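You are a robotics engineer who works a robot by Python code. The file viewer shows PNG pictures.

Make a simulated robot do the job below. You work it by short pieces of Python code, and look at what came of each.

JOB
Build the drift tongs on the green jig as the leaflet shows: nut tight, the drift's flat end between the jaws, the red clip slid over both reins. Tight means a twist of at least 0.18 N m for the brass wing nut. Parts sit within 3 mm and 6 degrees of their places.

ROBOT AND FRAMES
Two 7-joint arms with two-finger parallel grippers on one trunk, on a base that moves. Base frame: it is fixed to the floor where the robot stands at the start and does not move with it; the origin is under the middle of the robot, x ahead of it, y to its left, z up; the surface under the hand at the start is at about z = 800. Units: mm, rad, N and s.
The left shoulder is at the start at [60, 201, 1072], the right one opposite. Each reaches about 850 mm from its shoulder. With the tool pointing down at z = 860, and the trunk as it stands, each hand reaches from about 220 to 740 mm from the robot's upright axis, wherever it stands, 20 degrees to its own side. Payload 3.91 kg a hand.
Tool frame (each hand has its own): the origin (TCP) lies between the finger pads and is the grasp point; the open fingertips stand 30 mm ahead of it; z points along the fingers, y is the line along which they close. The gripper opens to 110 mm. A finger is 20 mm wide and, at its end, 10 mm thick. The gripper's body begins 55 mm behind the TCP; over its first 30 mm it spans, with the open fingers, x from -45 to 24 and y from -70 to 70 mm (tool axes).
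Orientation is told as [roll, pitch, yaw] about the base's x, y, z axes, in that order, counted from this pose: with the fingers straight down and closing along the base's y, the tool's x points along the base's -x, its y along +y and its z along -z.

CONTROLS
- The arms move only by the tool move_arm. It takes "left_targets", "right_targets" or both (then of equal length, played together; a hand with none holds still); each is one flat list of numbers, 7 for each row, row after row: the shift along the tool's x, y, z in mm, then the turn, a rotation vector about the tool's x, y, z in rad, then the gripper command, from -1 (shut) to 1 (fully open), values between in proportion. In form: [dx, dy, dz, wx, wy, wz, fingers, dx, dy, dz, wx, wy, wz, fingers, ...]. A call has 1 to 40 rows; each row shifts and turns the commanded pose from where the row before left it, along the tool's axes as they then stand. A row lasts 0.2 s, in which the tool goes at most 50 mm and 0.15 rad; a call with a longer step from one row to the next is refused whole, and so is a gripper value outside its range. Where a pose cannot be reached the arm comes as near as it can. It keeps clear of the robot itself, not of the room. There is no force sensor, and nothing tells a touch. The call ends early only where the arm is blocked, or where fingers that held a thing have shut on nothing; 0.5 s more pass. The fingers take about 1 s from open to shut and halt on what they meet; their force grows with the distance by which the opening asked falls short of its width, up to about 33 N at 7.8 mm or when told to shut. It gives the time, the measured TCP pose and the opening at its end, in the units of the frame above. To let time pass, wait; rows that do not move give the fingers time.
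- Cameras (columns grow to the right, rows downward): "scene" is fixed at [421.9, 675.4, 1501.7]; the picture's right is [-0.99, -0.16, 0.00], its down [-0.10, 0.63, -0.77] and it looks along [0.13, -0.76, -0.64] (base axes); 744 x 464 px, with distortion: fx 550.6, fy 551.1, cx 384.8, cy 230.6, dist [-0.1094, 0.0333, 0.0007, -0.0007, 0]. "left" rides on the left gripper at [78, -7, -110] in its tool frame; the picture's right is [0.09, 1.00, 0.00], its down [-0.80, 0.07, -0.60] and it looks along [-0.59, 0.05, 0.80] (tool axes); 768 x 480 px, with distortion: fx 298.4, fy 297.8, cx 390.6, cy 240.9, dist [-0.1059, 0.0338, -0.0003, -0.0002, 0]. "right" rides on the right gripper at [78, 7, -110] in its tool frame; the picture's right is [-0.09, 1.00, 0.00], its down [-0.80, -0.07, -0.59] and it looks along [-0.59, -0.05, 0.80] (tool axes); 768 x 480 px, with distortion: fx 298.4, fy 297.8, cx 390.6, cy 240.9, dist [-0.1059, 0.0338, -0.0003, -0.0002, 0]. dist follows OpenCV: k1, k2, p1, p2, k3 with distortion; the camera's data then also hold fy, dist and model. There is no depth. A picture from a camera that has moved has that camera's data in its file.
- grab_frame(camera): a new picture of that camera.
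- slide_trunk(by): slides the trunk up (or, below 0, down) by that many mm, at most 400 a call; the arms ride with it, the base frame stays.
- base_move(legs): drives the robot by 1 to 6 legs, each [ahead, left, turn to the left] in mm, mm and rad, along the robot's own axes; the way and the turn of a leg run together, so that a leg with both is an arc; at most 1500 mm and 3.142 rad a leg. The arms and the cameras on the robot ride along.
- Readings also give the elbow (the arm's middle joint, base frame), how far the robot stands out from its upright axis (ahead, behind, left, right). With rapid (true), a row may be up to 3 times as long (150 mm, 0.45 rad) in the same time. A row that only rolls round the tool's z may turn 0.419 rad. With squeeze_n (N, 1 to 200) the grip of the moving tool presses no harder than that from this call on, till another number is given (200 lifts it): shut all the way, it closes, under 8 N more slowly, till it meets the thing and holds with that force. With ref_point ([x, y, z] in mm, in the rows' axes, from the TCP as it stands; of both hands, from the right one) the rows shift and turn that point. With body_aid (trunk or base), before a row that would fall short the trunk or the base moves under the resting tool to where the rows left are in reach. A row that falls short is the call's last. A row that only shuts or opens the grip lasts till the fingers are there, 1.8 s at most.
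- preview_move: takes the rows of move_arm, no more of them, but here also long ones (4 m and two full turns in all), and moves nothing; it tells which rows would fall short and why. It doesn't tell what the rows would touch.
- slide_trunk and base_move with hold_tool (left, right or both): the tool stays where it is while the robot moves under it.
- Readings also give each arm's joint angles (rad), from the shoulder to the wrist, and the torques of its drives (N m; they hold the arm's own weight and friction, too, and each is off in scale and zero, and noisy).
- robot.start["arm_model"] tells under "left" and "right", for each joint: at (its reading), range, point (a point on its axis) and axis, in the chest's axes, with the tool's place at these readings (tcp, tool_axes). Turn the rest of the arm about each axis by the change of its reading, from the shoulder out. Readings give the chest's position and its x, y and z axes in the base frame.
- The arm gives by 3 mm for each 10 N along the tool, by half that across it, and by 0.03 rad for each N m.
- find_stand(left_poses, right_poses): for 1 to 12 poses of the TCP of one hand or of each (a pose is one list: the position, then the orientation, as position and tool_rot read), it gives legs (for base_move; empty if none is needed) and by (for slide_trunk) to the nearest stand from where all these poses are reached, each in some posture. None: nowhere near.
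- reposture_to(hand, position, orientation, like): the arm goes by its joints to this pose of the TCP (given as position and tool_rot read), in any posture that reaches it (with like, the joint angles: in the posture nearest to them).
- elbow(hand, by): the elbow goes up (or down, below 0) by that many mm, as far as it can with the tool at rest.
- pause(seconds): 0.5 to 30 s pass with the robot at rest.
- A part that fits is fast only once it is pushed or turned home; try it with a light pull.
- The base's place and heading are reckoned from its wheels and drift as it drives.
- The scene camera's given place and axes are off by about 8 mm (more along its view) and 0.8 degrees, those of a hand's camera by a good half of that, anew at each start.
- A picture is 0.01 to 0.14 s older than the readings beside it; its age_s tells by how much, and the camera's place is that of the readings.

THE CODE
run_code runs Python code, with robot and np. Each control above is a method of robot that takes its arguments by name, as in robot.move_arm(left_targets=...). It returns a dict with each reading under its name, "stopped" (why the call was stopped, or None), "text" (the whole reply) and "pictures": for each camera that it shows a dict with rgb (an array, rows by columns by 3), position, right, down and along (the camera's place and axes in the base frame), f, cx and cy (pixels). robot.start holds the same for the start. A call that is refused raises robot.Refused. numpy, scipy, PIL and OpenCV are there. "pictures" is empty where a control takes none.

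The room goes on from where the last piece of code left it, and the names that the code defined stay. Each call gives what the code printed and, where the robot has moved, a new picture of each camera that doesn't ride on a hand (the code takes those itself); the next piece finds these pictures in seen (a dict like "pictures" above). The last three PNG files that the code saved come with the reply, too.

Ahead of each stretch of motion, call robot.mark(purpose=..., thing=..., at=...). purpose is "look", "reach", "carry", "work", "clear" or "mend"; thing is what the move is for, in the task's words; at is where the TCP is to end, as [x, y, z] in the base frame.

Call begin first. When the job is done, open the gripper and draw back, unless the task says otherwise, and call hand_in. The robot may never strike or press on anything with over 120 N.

Request:
begin()

```text
The code runs in /workdir/runs/start0.
time: 0.0
left_position: [402.1, 188.9, 1072.9]
left_tool_rot: [-0.001, 0.002, 0.002]
left_opening: 110.2
left_joint angles: [-0.243, 0.218, -0.007, 1.82, -0.363, 1.211, 0.382]
left_joint torques: [-4.28, -11.58, 2.31, -6.51, 0.07, -0.08, 0.23]
left_elbow: [131.8, 299.6, 1388.9]
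right_position: [403.9, -188.0, 1137.9]
right_tool_rot: [0.001, -0.001, -0.002]
right_opening: 109.9
right_joint angles: [-0.127, 0.173, 0.199, 1.667, -0.368, 1.431, 0.401]
right_joint torques: [-2.91, -7.42, 2.33, -5.69, 0.06, 0.03, -0.04]
right_elbow: [118.2, -308.8, 1388.1]
trunk travel left (down, up): [-516.0, 74.0]
robot x, y, heading: [1.1, 0.1, 0.002]
stands out: [453.0, 287.0, 366.0, 381.0]
chest position: [0.5, -0.2, 1071.3]
chest axes: [[1.0, 0.0, -0.0014], [0.0, 1.0, 0.0], [0.0014, 0.0, 1.0]]
at 0 s; pictures: scene
```

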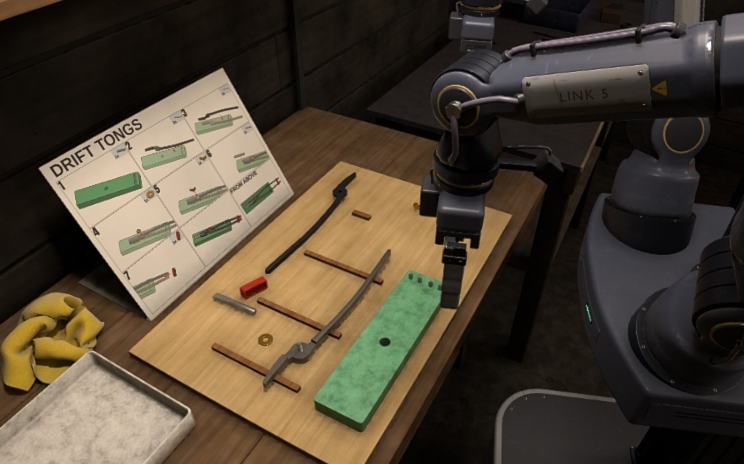

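```python
import cv2, json
from PIL import Image
print(robot.start.keys())
print(robot.start['text'])
print(robot.start['arm_model'])
P={}
for c in ['scene','left','right']:
    r=robot.grab_frame(camera=c)
    p=r['pictures'][c]; P[c]=p
    print(c,{k:v for k,v in p.items() if k!='rgb'})
    Image.fromarray(p['rgb']).resize((p['rgb'].shape[1]*2,p['rgb'].shape[0]*2),Image.LANCZOS).save(c+'0.png')
```

```text
dict_keys(['stopped', 'text', 'time', 'left_position', 'left_tool_rot', 'left_opening', 'left_joint angles', 'left_joint torques', 'left_elbow', 'right_position', 'right_tool_rot', 'right_opening', 'right_joint angles', 'right_joint torques', 'right_elbow', 'trunk travel left (down, up)', 'robot x, y, heading', 'stands out', 'chest position', 'chest axes', 'pictures', 'arm_model'])
time: 0.0
left_position: [402.1, 188.9, 1072.9]
left_tool_rot: [-0.001, 0.002, 0.002]
left_opening: 110.2
left_joint angles: [-0.243, 0.218, -0.007, 1.82, -0.363, 1.211, 0.382]
left_joint torques: [-4.28, -11.58, 2.31, -6.51, 0.07, -0.08, 0.23]
left_elbow: [131.8, 299.6, 1388.9]
right_position: [403.9, -188.0, 1137.9]
right_tool_rot: [0.001, -0.001, -0.002]
right_opening: 109.9
right_joint angles: [-0.127, 0.173, 0.199, 1.667, -0.368, 1.431, 0.401]
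right_joint torques: [-2.91, -7.42, 2.33, -5.69, 0.06, 0.03, -0.04]
right_elbow: [118.2, -308.8, 1388.1]
trunk travel left (down, up): [-516.0, 74.0]
robot x, y, heading: [1.1, 0.1, 0.002]
stands out: [453.0, 287.0, 366.0, 381.0]
chest position: [0.5, -0.2, 1071.3]
chest axes: [[1.0, 0.0, -0.0014], [0.0, 1.0, 0.0], [0.0014, 0.0, 1.0]]
{'left': {'at': [-0.24208, 0.21729, -0.00716, 1.8202, -0.36268, 1.21108, 0.3824], 'range': [[-2.25147, 2.25147], [-1.46608, 2.05949], [-2.56563, 2.56563], [0.03491, 2.6529], [-2.86234, 2.86234], [-2.00713, 2.00713], [-3.00197, 3.00197]], 'point': [[58.7, 146.2, -150.9], [58.5, 201.4, 0.3], [79.5, 230.5, 95.1], [128.8, 298.2, 316.4], [215.5, 263.3, 281.5], [399.9, 189.3, 207.1], [400.1, 189.3, 137.1]], 'axis': [[-0.0013, 0.3429, 0.9394], [0.2402, 0.912, -0.3326], [-0.208, -0.2863, -0.9353], [0.2334, 0.914, -0.3317], [-0.8691, 0.3491, 0.3504], [0.373, 0.9278, 0.0007], [-0.0019, 0.0, 1.0]], 'slides': [False, False, False, False, False, False, False], 'tcp': [400.3, 189.3, 2.1], 'tool_axes': [[-1.0, -0.0001, -0.0019], [-0.0001, 1.0, 0.0], [0.0019, 0.0, -1.0]]}, 'right': {'at': [-0.12723, 0.17296, 0.19949, 1.66749, -0.36879, 1.43082, 0.40195], 'range': [[-2.25147, 2.25147], [-1.46608, 2.05949], [-2.56563, 2.56563], [0.03491, 2.6529], [-2.86234, 2.86234], [-2.00713, 2.00713], [-3.00197, 3.00197]], 'point': [[58.7, -146.2, -150.9], [58.5, -201.4, 0.3], [75.6, -233.6, 94.9], [115.7, -308.6, 315.7], [206.8, -270.0, 302.0], [400.2, -188.0, 272.8], [400.4, -188.0, 202.8]], 'axis': [[0.0013, 0.3429, -0.9394], [-0.1274, 0.9318, 0.3399], [0.1694, -0.3172, 0.9331], [-0.3186, 0.8783, 0.3565], [0.9119, 0.3866, -0.1375], [-0.3904, 0.9206, -0.0007], [0.0021, 0.0002, -1.0]], 'slides': [False, False, False, False, False, False, False], 'tcp': [400.7, -188.0, 67.8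], 'tool_axes': [[-1.0, 0.0009, -0.0021], [0.0009, 1.0, 0.0002], [0.0021, 0.0002, -1.0]]}}
scene {'position': array([ 421.9,  675.4, 1501.7]), 'right': array([-0.9866, -0.1629,  0.    ]), 'down': array([-0.1039,  0.6292, -0.7703]), 'along': array([ 0.1255, -0.76  , -0.6377]), 'f': 550.6, 'cx': 384.8, 'cy': 230.6, 'fy': 551.1, 'dist': array([-0.1094,  0.0333,  0.0007, -0.0007,  0.    ]), 'model': 'radial', 'age_s': 0.041}
left {'position': array([ 324.4,  182.7, 1182.6]), 'right': array([-0.0871,  0.9962, -0.0012]), 'down': array([0.8015, 0.0709, 0.5938]), 'along': array([ 0.5916,  0.0508, -0.8046]), 'f': 298.4, 'cx': 390.6, 'cy': 240.9, 'fy': 297.8, 'dist': array([-0.1059,  0.0338, -0.0003, -0.0002,  0.    ]), 'model': 'radial', 'age_s': 0.025}
right {'position': array([ 326.5, -181.2, 1247.1]), 'right': array([8.960e-02, 9.959e-01, 8.000e-04]), 'down': array([ 0.8006, -0.0725,  0.5948]), 'along': array([ 0.5925, -0.0526, -0.8039]), 'f': 298.4, 'cx': 390.6, 'cy': 240.9, 'fy': 297.8, 'dist': array([-0.1059,  0.0338, -0.0003, -0.0002,  0.    ]), 'model': 'radial', 'age_s': 0.046}
at 0 s; pictures: scene0.png, left0.png, right0.png
```

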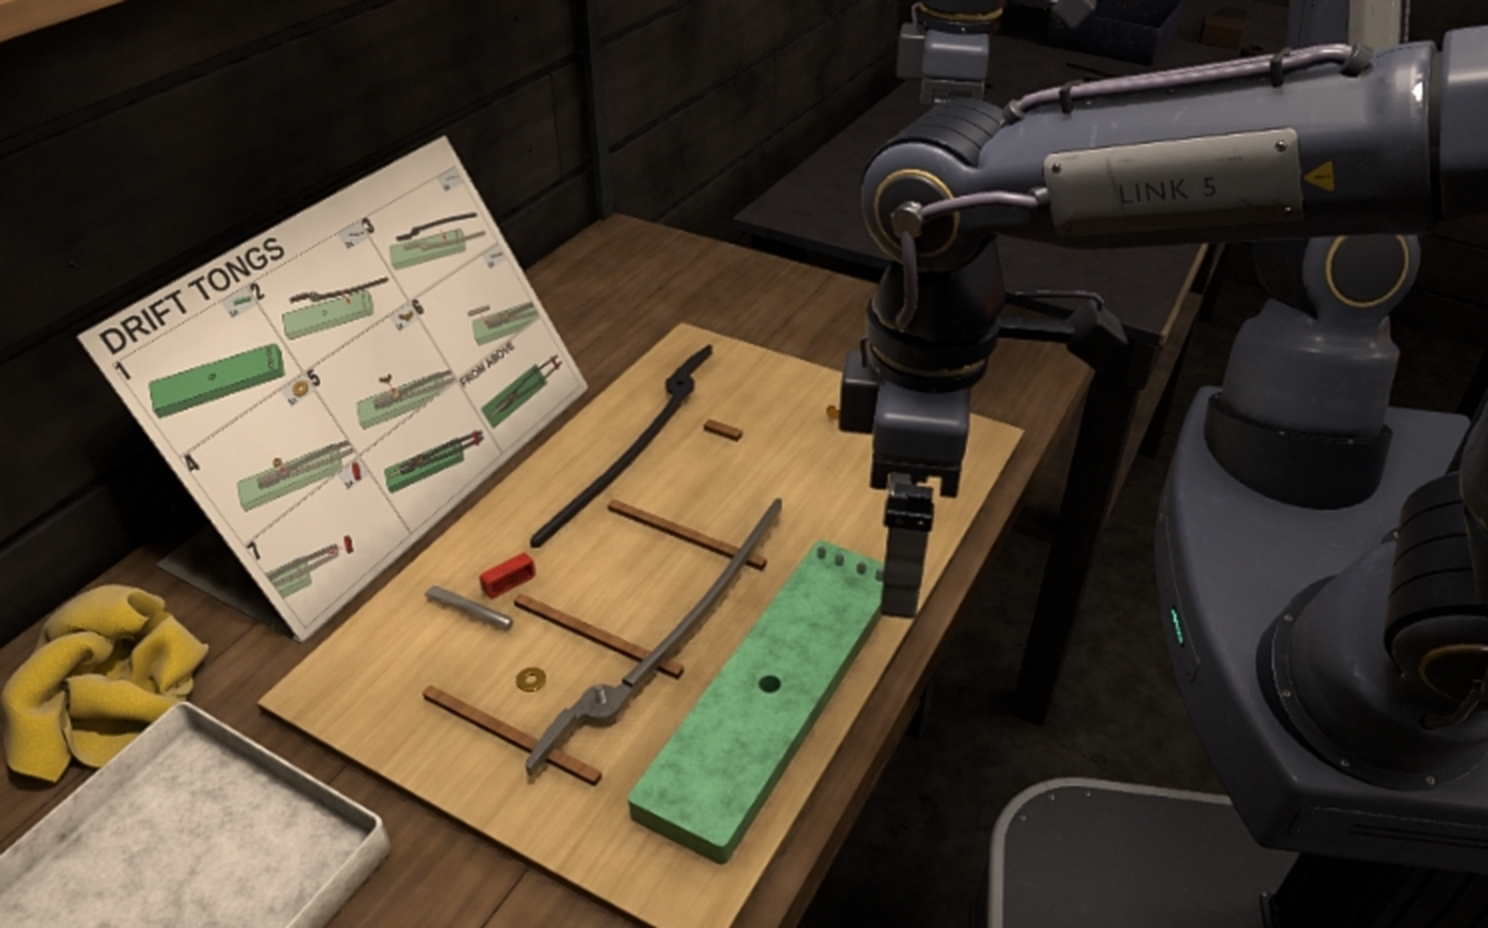

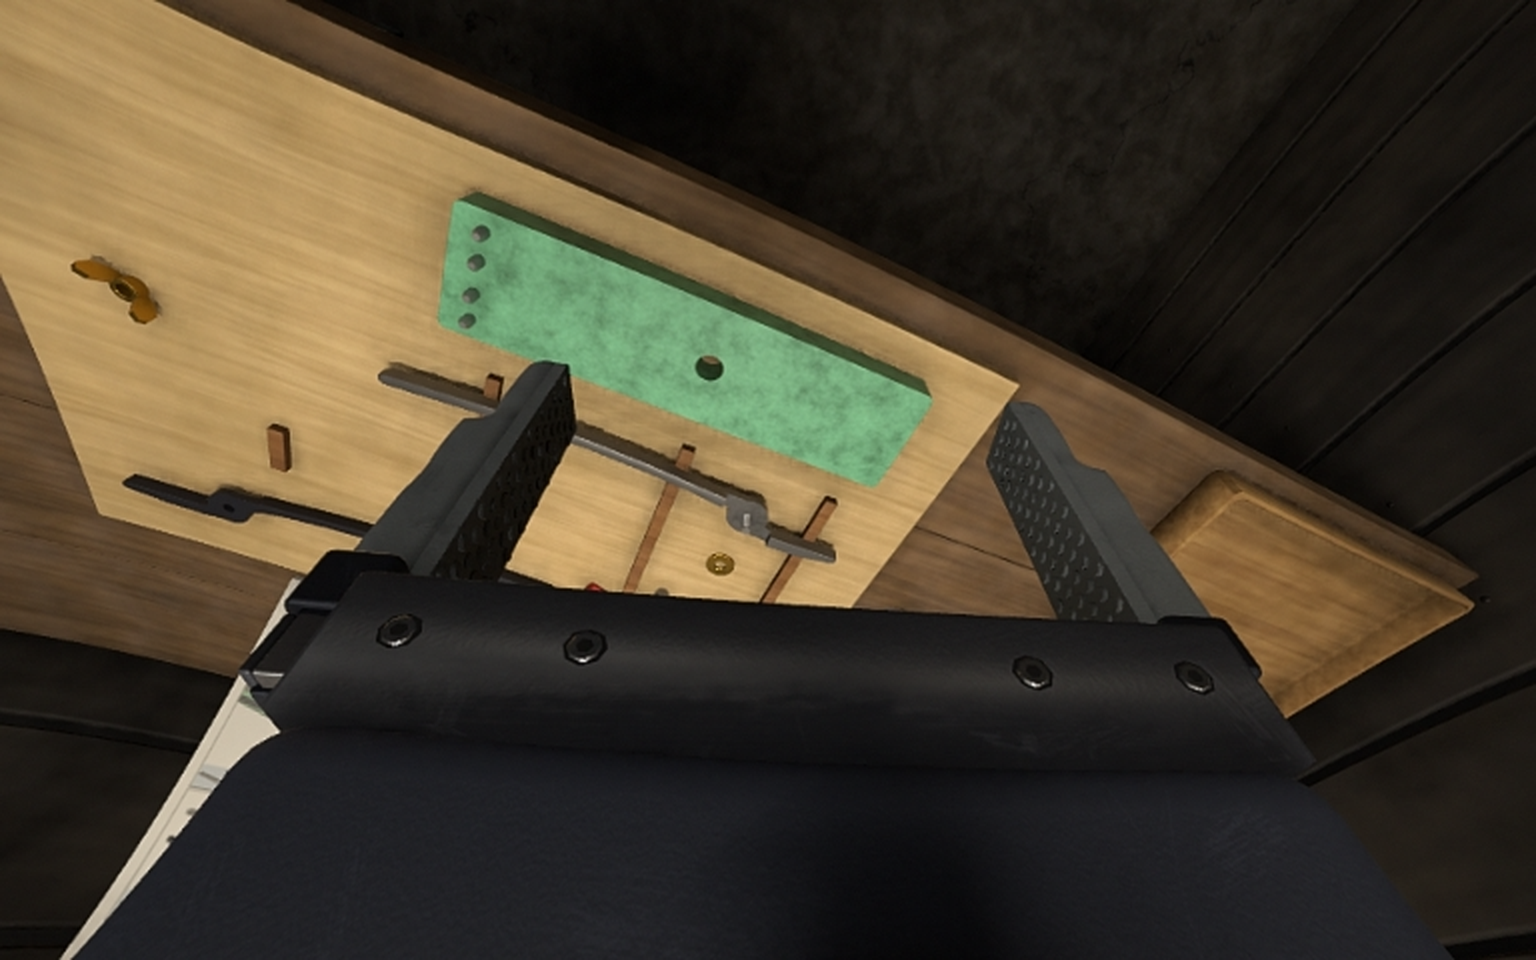

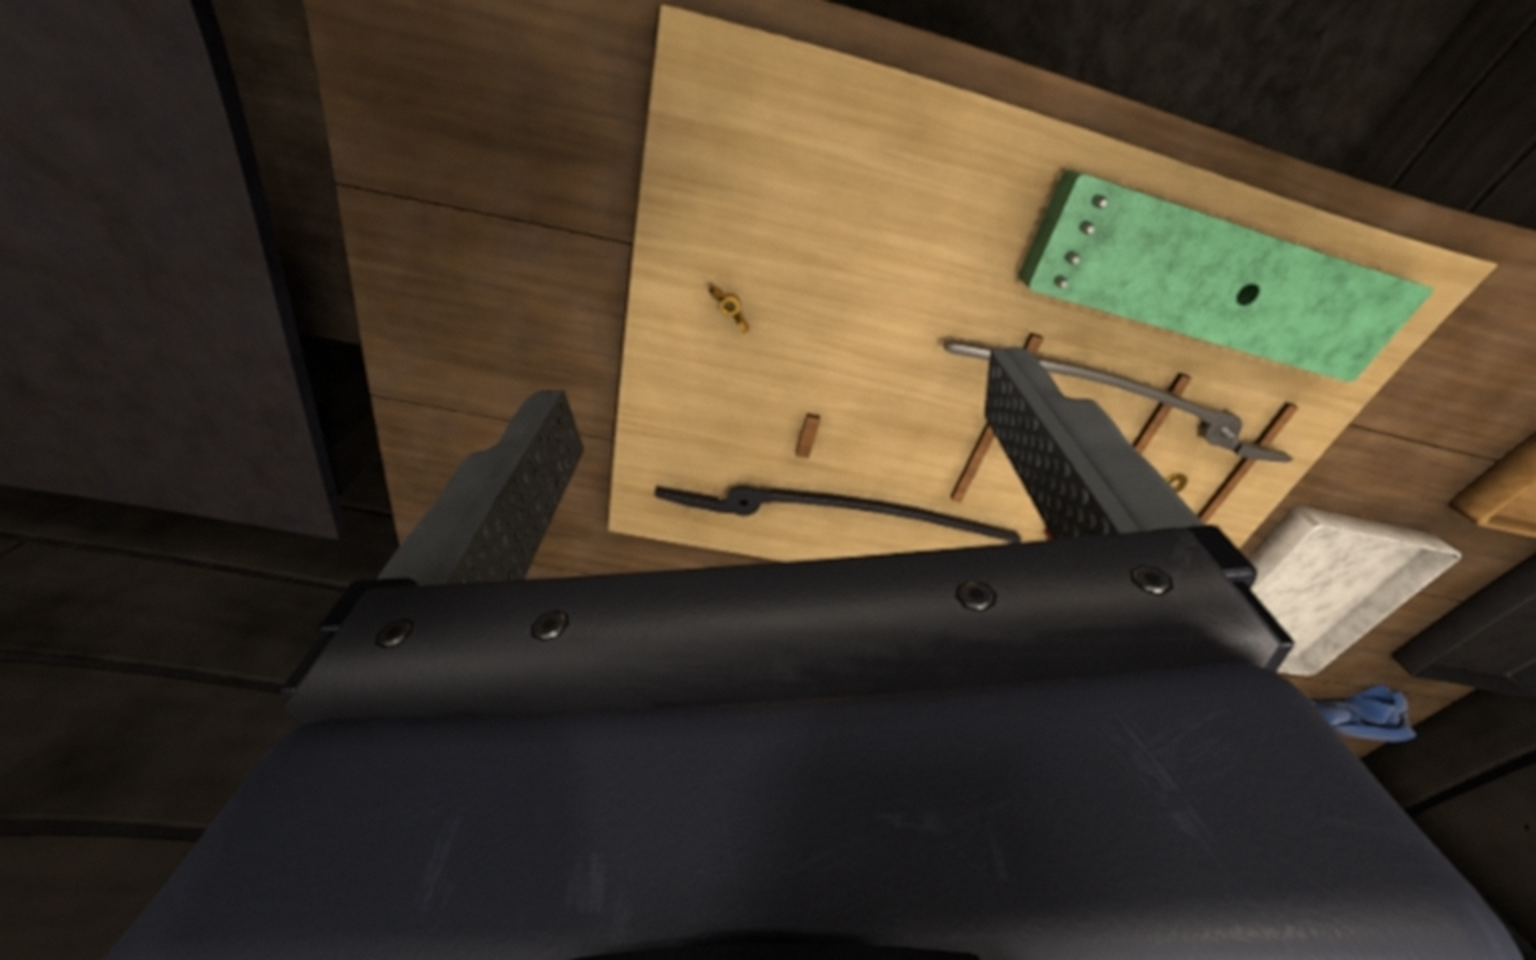

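```python
def avg(c,n=8):
    acc=None
    for i in range(n):
        p=robot.grab_frame(camera=c)['pictures'][c]
        acc=p['rgb'].astype(np.float32) if acc is None else acc+p['rgb']
    p=dict(p); p['rgbf']=acc/n; p['rgb']=np.clip(acc/n+0.5,0,255).astype(np.uint8); return p
S0=avg('scene',12); L0=avg('left',6); R0=avg('right',6)
def K(p): return np.array([[p['f'],0,p['cx']],[0,p['fy'],p['cy']],[0,0,1.]])
def Rc(p): return np.array([p['right'],p['down'],p['along']],float)
def ray(p,uv):
    uv=np.array(uv,float).reshape(-1,1,2)
    n=cv2.undistortPointsIter(uv,K(p),np.array(p['dist'],float),None,None,(cv2.TERM_CRITERIA_COUNT|cv2.TERM_CRITERIA_EPS,50,1e-9)).reshape(-1,2)
    d=np.c_[n,np.ones(len(n))]@Rc(p)
    return d/np.linalg.norm(d,axis=1)[:,None]
def hit(p,uv,z):
    d=ray(p,uv); o=np.array(p['position'],float)
    t=(z-o[2])/d[:,2]
    return np.squeeze(o+d*t[:,None])
def proj(p,X):
    X=np.array(X,float); sh=X.shape[:-1]
    c=(X.reshape(-1,3)-p['position'])@Rc(p).T
    x=c[:,0]/c[:,2]; y=c[:,1]/c[:,2]; k1,k2,p1,p2,k3=p['dist']
    r2=x*x+y*y; rad=1+k1*r2+k2*r2*r2
    xd=x*rad+2*p1*x*y+p2*(r2+2*x*x); yd=y*rad+p1*(r2+2*y*y)+2*p2*x*y
    return np.stack([xd*p['f']+p['cx'],yd*p['fy']+p['cy']],-1).reshape(sh+(2,))
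def tri(obs):
    A=np.zeros((3,3));b=np.zeros(3);rs=[]
    for p,uv in obs:
        d=ray(p,uv)[0];o=np.array(p['position'],float);M=np.eye(3)-np.outer(d,d);A+=M;b+=M@o;rs.append((M,o))
    X=np.linalg.solve(A,b)
    return X,[round(float(np.linalg.norm(M@(X-o))),2) for M,o in rs]
def crop(p,x0,y0,x1,y1,s,name,gamma=1.0):
    im=p['rgb'][y0:y1,x0:x1]
    if gamma!=1: im=(255*(im/255.)**gamma).astype(np.uint8)
    im=cv2.resize(im,None,fx=s,fy=s,interpolation=cv2.INTER_CUBIC)
    Image.fromarray(im).save(name)
src=np.float32([[78,336],[445,136],[588,386],[302,640]])/2-0.25
dst=np.float32([[0,0],[1500,0],[1500,1060],[0,1060]])
H=cv2.getPerspectiveTransform(src,dst)
im=cv2.warpPerspective(S0['rgb'],H,(1500,1060),flags=cv2.INTER_LANCZOS4)
Image.fromarray(im).save('leaf.png')
crop(S0,190,150,470,440,4,'a.png')
```

```text
at 0 s; pictures: leaf.png, a.png
```

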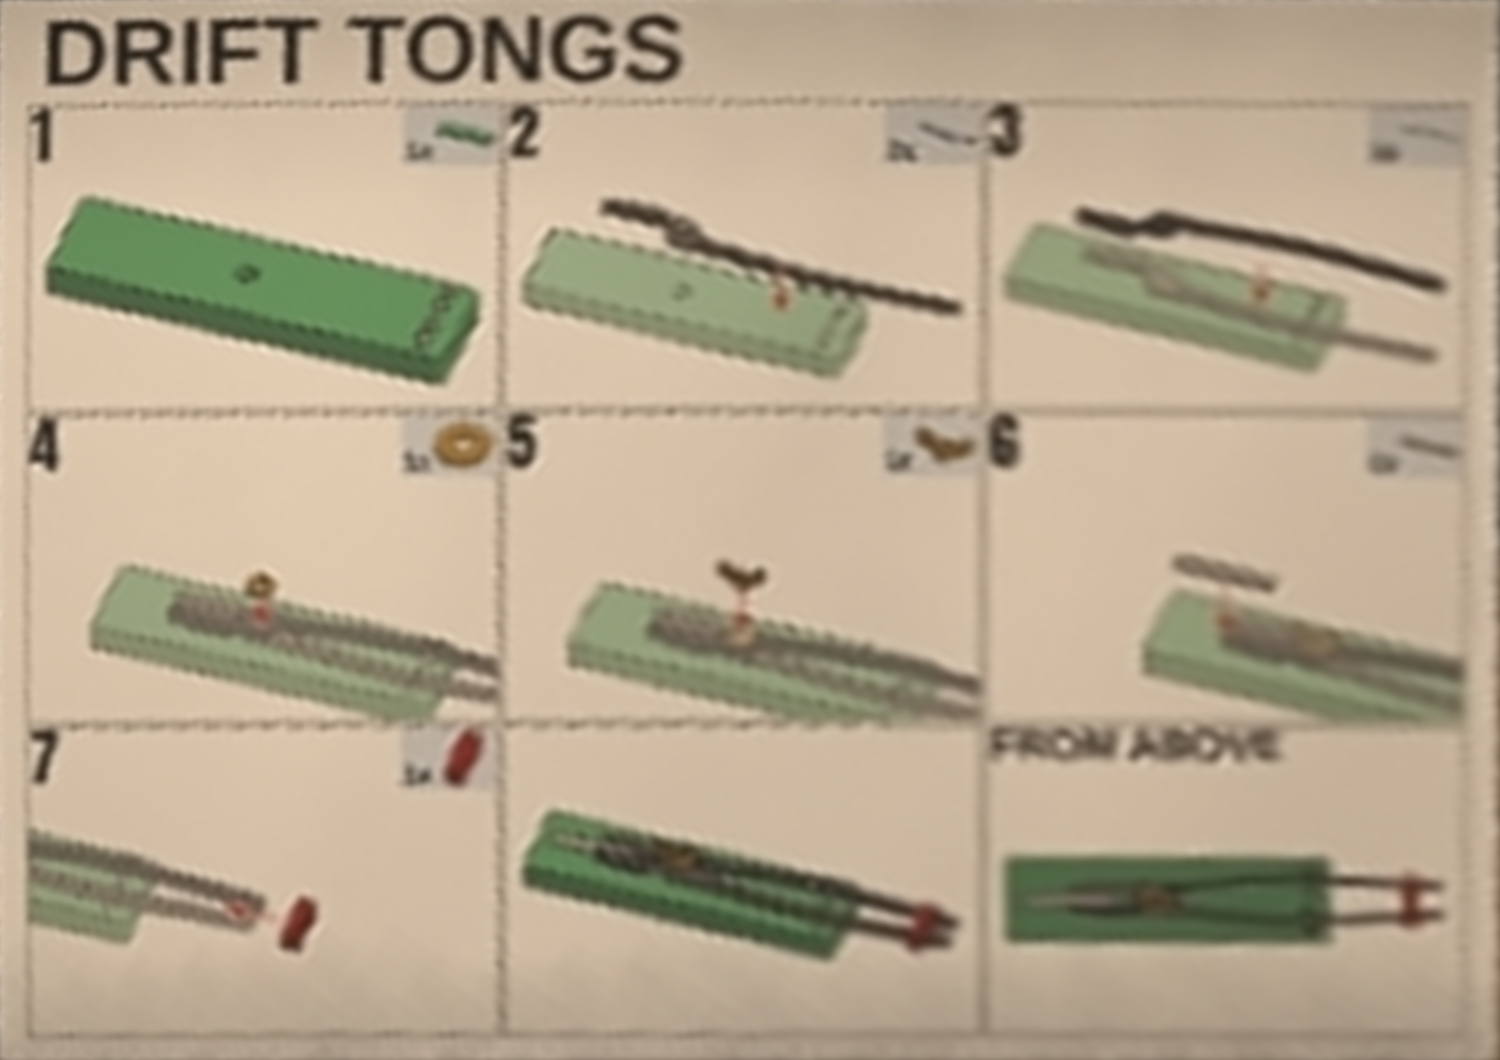

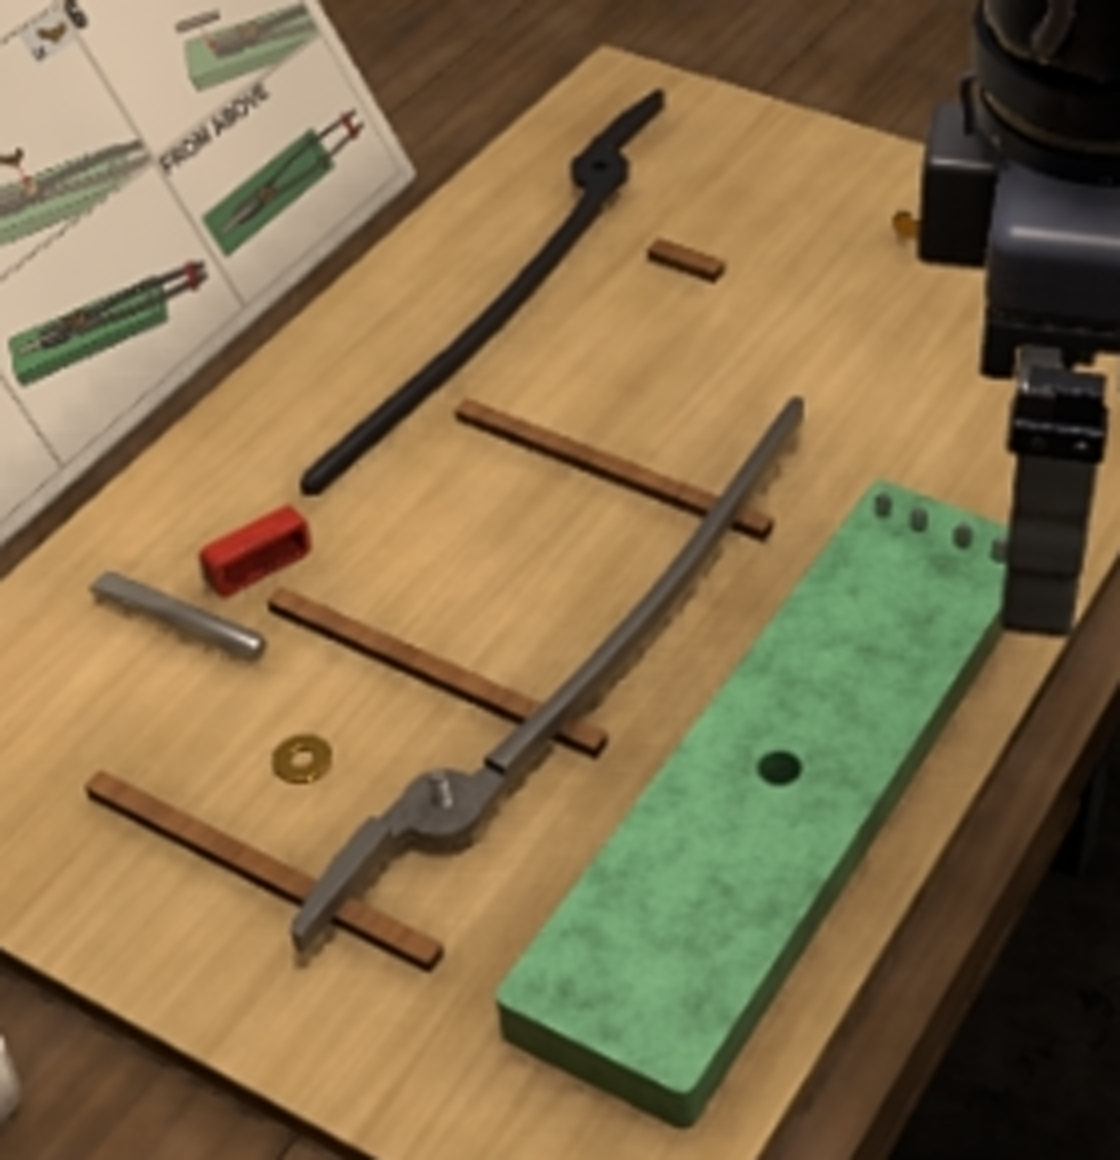

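```python
crop(L0,170,80,490,320,5,'a.png')
crop(R0,440,70,740,290,5,'b.png')
crop(R0,300,120,540,290,6,'c.png')
```

```text
at 0 s; pictures: a.png, b.png, c.png
```

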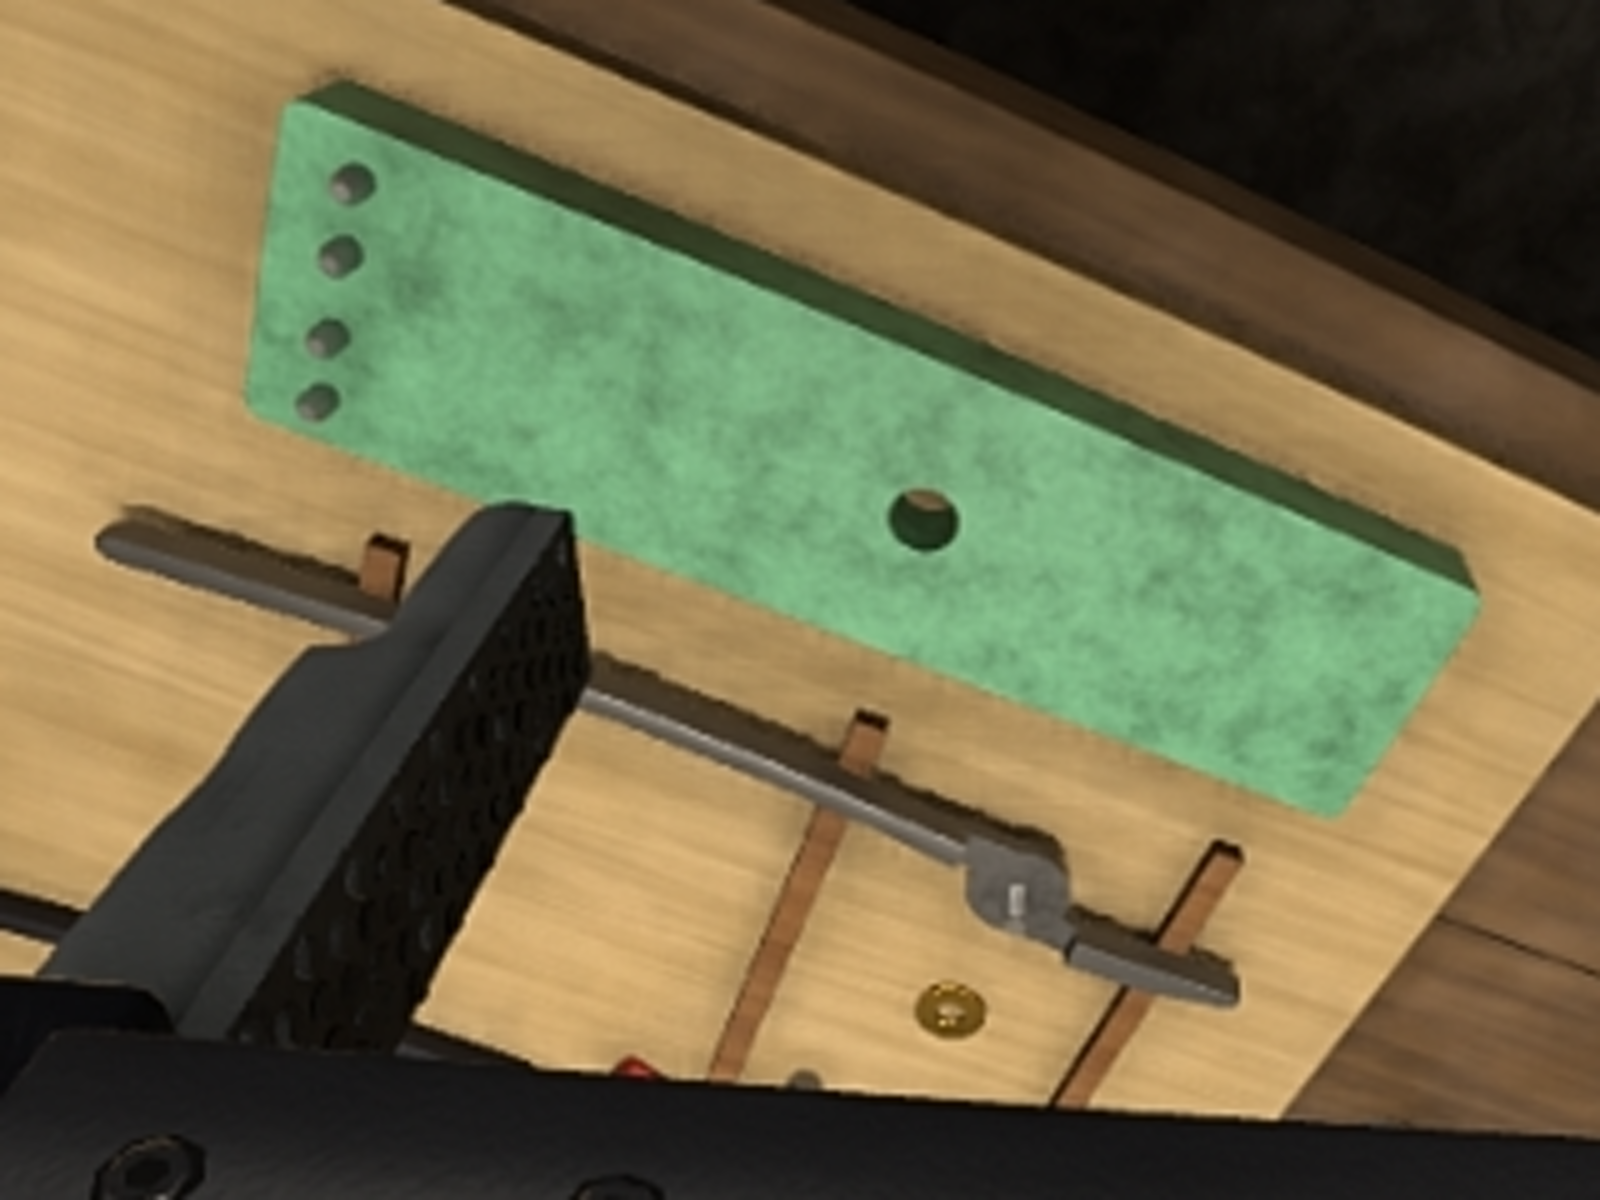

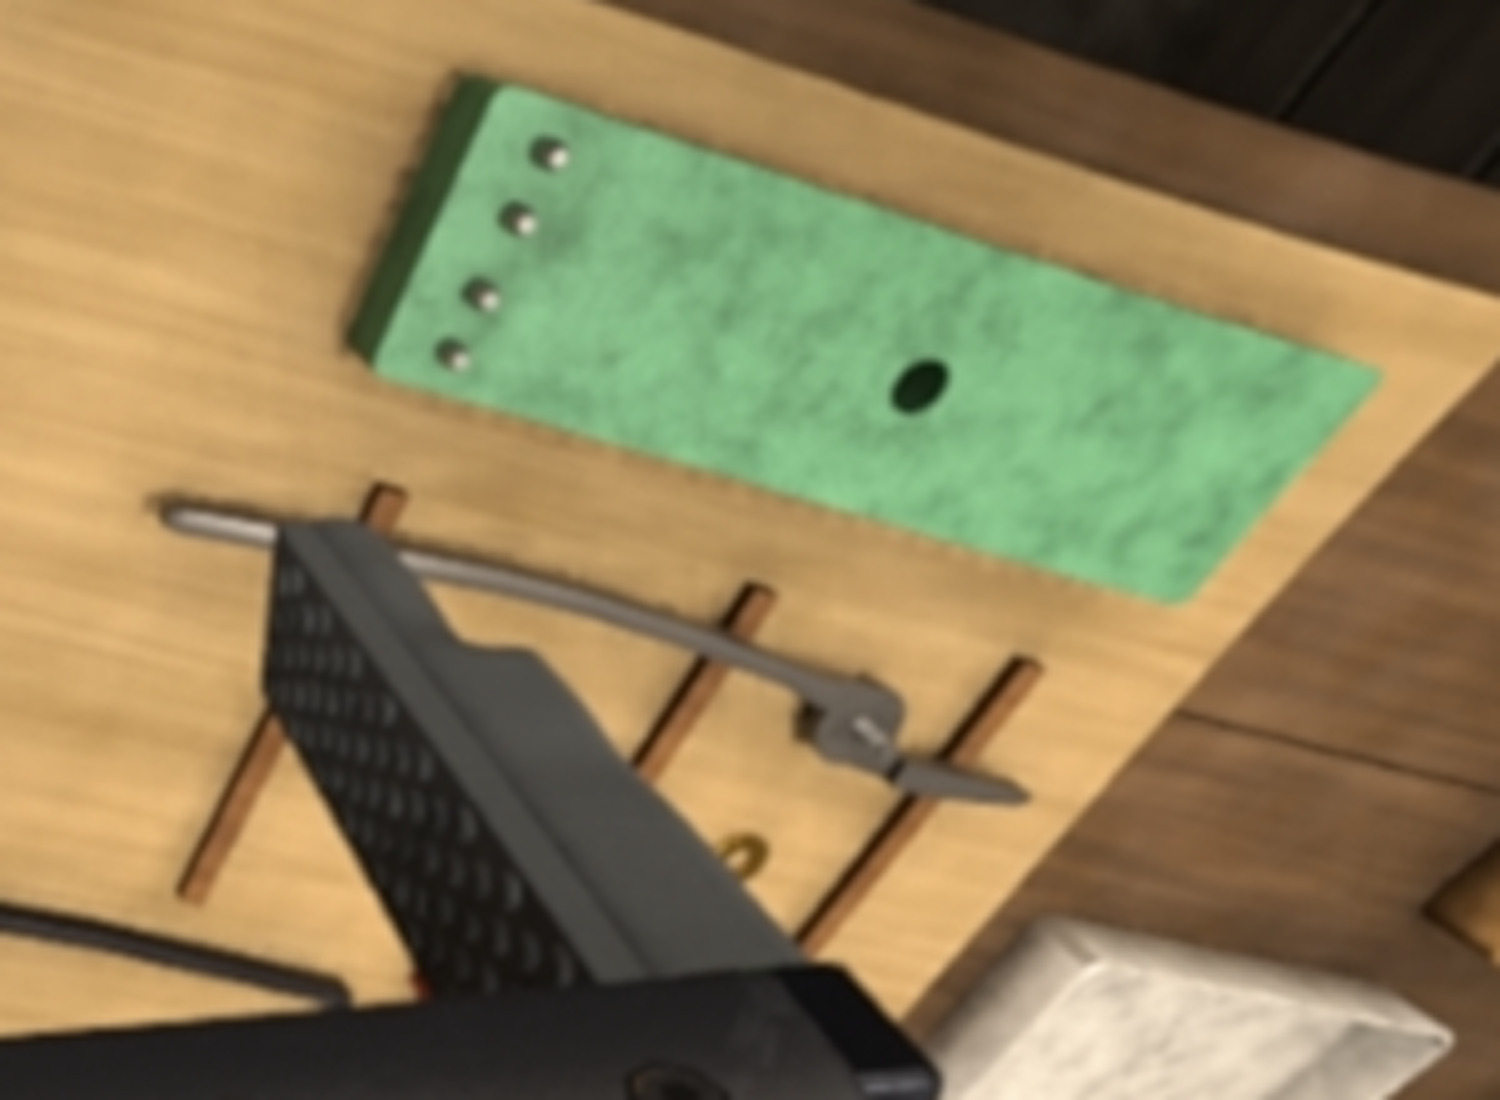

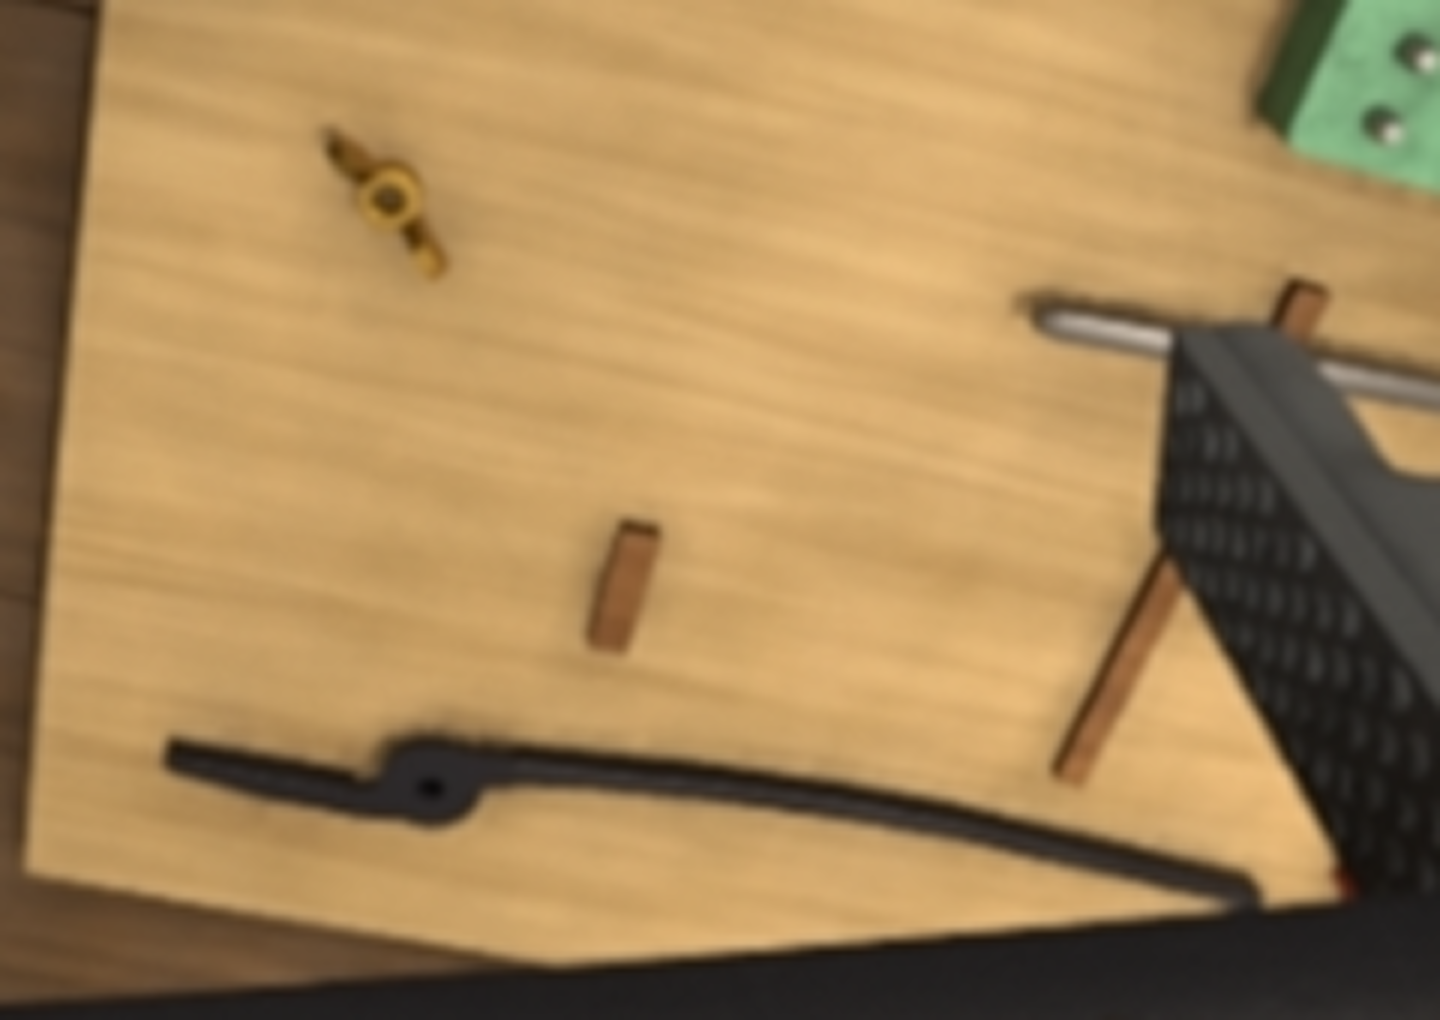

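```python
def cu(x0,y0,s): return lambda X,Y:(x0+(X+.5)/s-.5,y0+(Y+.5)/s-.5)
s=cu(190,150,4); l=cu(170,80,5); r=cu(440,70,5); r2=cu(300,120,6); f2=cu(0,0,2)
pts={
'hole':[(S0,s(779,768)),(L0,l(923,520)),(R0,r(920,386))],
'washer':[(S0,s(302,757)),(L0,l(950,1011))],
'pin4top':[(S0,s(883,497)),(L0,l(311,408)),(R0,r(459,359))],
'pin3top':[(S0,s(919,511)),(L0,l(321,345)),(R0,r(488,299))],
'pin2top':[(S0,s(962,529)),(L0,l(333,262)),(R0,r(524,223))],
'pin1top':[(L0,l(345,190)),(R0,r(556,157))],
'bhole':[(S0,s(599,165)),(L0,f2(229,508)),(R0,r2(430,788))],
'studtop':[(S0,s(439,779)),(L0,l(1018,920)),(R0,r(884,745))],
'nut':[(L0,f2(122,290)),(R0,r2(390,199))],
'jigA':[(S0,s(499,1000)),(L0,l(1337,823)),(R0,r(1183,608))],
'jigB':[(S0,s(690,1096)),(L0,l(1485,598)),(R0,r(1387,374))],
'jigC':[(S0,s(876,478)),(L0,l(243,411)),(R0,r(369,371))],
'jigD':[(L0,l(287,97)),(R0,r(500,82))],
'sheetFR':[(S0,s(604,45)),(L0,f2(100,514)),(R0,r2(25,870))],
'sheetNL':[(L0,f2(1020,385)),(R0,f2(1497,265))],
'gtip':[(S0,s(798,400)),(L0,l(97,543)),(R0,r(160,514))],
'gjaw':[(S0,s(298,935)),(L0,l(1238,998)),(R0,r(1030,797))],
'block':[(S0,s(687,254)),(L0,f2(279,449)),(R0,r2(624,592))],
}
for k,v in pts.items():
    X,e=tri(v); print(k,X.round(1),e, 'LR', tri(v[-2:])[0].round(1))
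for uv in [(78,336),(445,136),(588,386),(302,640)]:
    print(hit(S0,f2(*uv),795))
def ortho(p,z,x0,x1,y0,y1,s=2,grid=50):
    # image: up = +x, left = +y
    xs=x1-(np.arange(int((x1-x0)*s))+.5)/s; ys=y1-(np.arange(int((y1-y0)*s))+.5)/s
    XX,YY=np.meshgrid(xs,ys,indexing='ij')
    uv=proj(p,np.stack([XX,YY,np.full_like(XX,z)],-1)).astype(np.float32)
    im=cv2.remap(p['rgb'],uv[...,0],uv[...,1],cv2.INTER_CUBIC)
    if grid:
        o=im.copy()
        for x in np.arange(np.ceil(x0/grid)*grid,x1,grid):
            v=int((x1-x)*s); cv2.line(o,(0,v),(im.shape[1],v),(0,255,255),1)
        for y in np.arange(np.ceil(y0/grid)*grid,y1,grid):
            u=int((y1-y)*s); cv2.line(o,(u,0),(u,im.shape[0]),(0,255,255),1)
        im=cv2.addWeighted(im,.75,o,.25,0)
        for x in np.arange(np.ceil(x0/grid)*grid,x1,grid):
            cv2.putText(im,str(int(x)),(2,int((x1-x)*s)-2),0,.45,(0,0,255),1)
        for y in np.arange(np.ceil(y0/grid)*grid,y1,grid):
            cv2.putText(im,str(int(y)),(int((y1-y)*s)+2,12),0,.45,(0,0,255),1)
    return im
def save(im,n): Image.fromarray(im).save(n)
for p,n in [(S0,'a'),(L0,'b'),(R0,'c')]: save(ortho(p,805,340,940,-320,480),n+'.png')
```

```text
hole [498.5 149.  834.1] [12.36, 4.29, 8.17] LR [492.2 150.3 833.5]
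washer [697.4 157.2 811. ] [6.04, 6.04] LR [697.4 157.2 811. ]
pin4top [4.775e+02 8.000e-01 8.418e+02] [12.07, 5.88, 6.85] LR [470.    1.8 844.5]
pin3top [461.2   6.4 841.6] [12.16, 5.8, 6.89] LR [454.    7.4 844.1]
pin2top [441.4  13.  841. ] [12.67, 6.2, 6.96] LR [434.2  14.  843.5]
pin1top [417.8  19.6 843.1] [0.01, 0.01] LR [417.8  19.6 843.1]
bhole [ 664.5 -250.8  820. ] [8.18, 7.79, 5.02] LR [ 651.3 -244.8  830.2]
studtop [625.3 180.6 838.8] [11.06, 2.57, 8.62] LR [618.8 181.4 838.5]
nut [ 472.8 -232.2  825.5] [1.85, 1.85] LR [ 472.8 -232.2  825.5]
jigA [579.5 269.3 837.6] [10.1, 3.21, 8.32] LR [576.2 272.  834.1]
jigB [505.1 294.3 836.3] [12.25, 5.06, 8.83] LR [501.8 299.7 829.7]
jigC [483.  -21.2 832.5] [11.98, 5.84, 7.21] LR [475.  -20.2 836.7]
jigD [400.3   5.6 833.9] [0.06, 0.06] LR [400.3   5.6 833.9]
sheetFR [ 695.6 -390.2  806.3] [7.11, 8.65, 4.04] LR [ 680.5 -379.4  819.2]
sheetNL [499.  369.4 800.5] [3.68, 3.68] LR [499.  369.4 800.5]
gtip [527.3 -77.  823.4] [10.99, 5.44, 7.45] LR [518.4 -75.4 829.3]
gjaw [658.  253.  832.2] [11.08, 2.66, 8.69] LR [651.7 253.7 831.3]
block [ 603.5 -186.8  814.8] [9.31, 6.77, 5.26] LR [ 593.5 -183.2  821.6]
[1437.36811375 -267.57575652  795.        ]
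[1211.99962883 -893.59132823  795.        ]
[ 780.13331059 -263.09873834  795.        ]
[917.73847529 134.54920283 795.        ]
at 0 s; pictures: a.png, b.png, c.png
```

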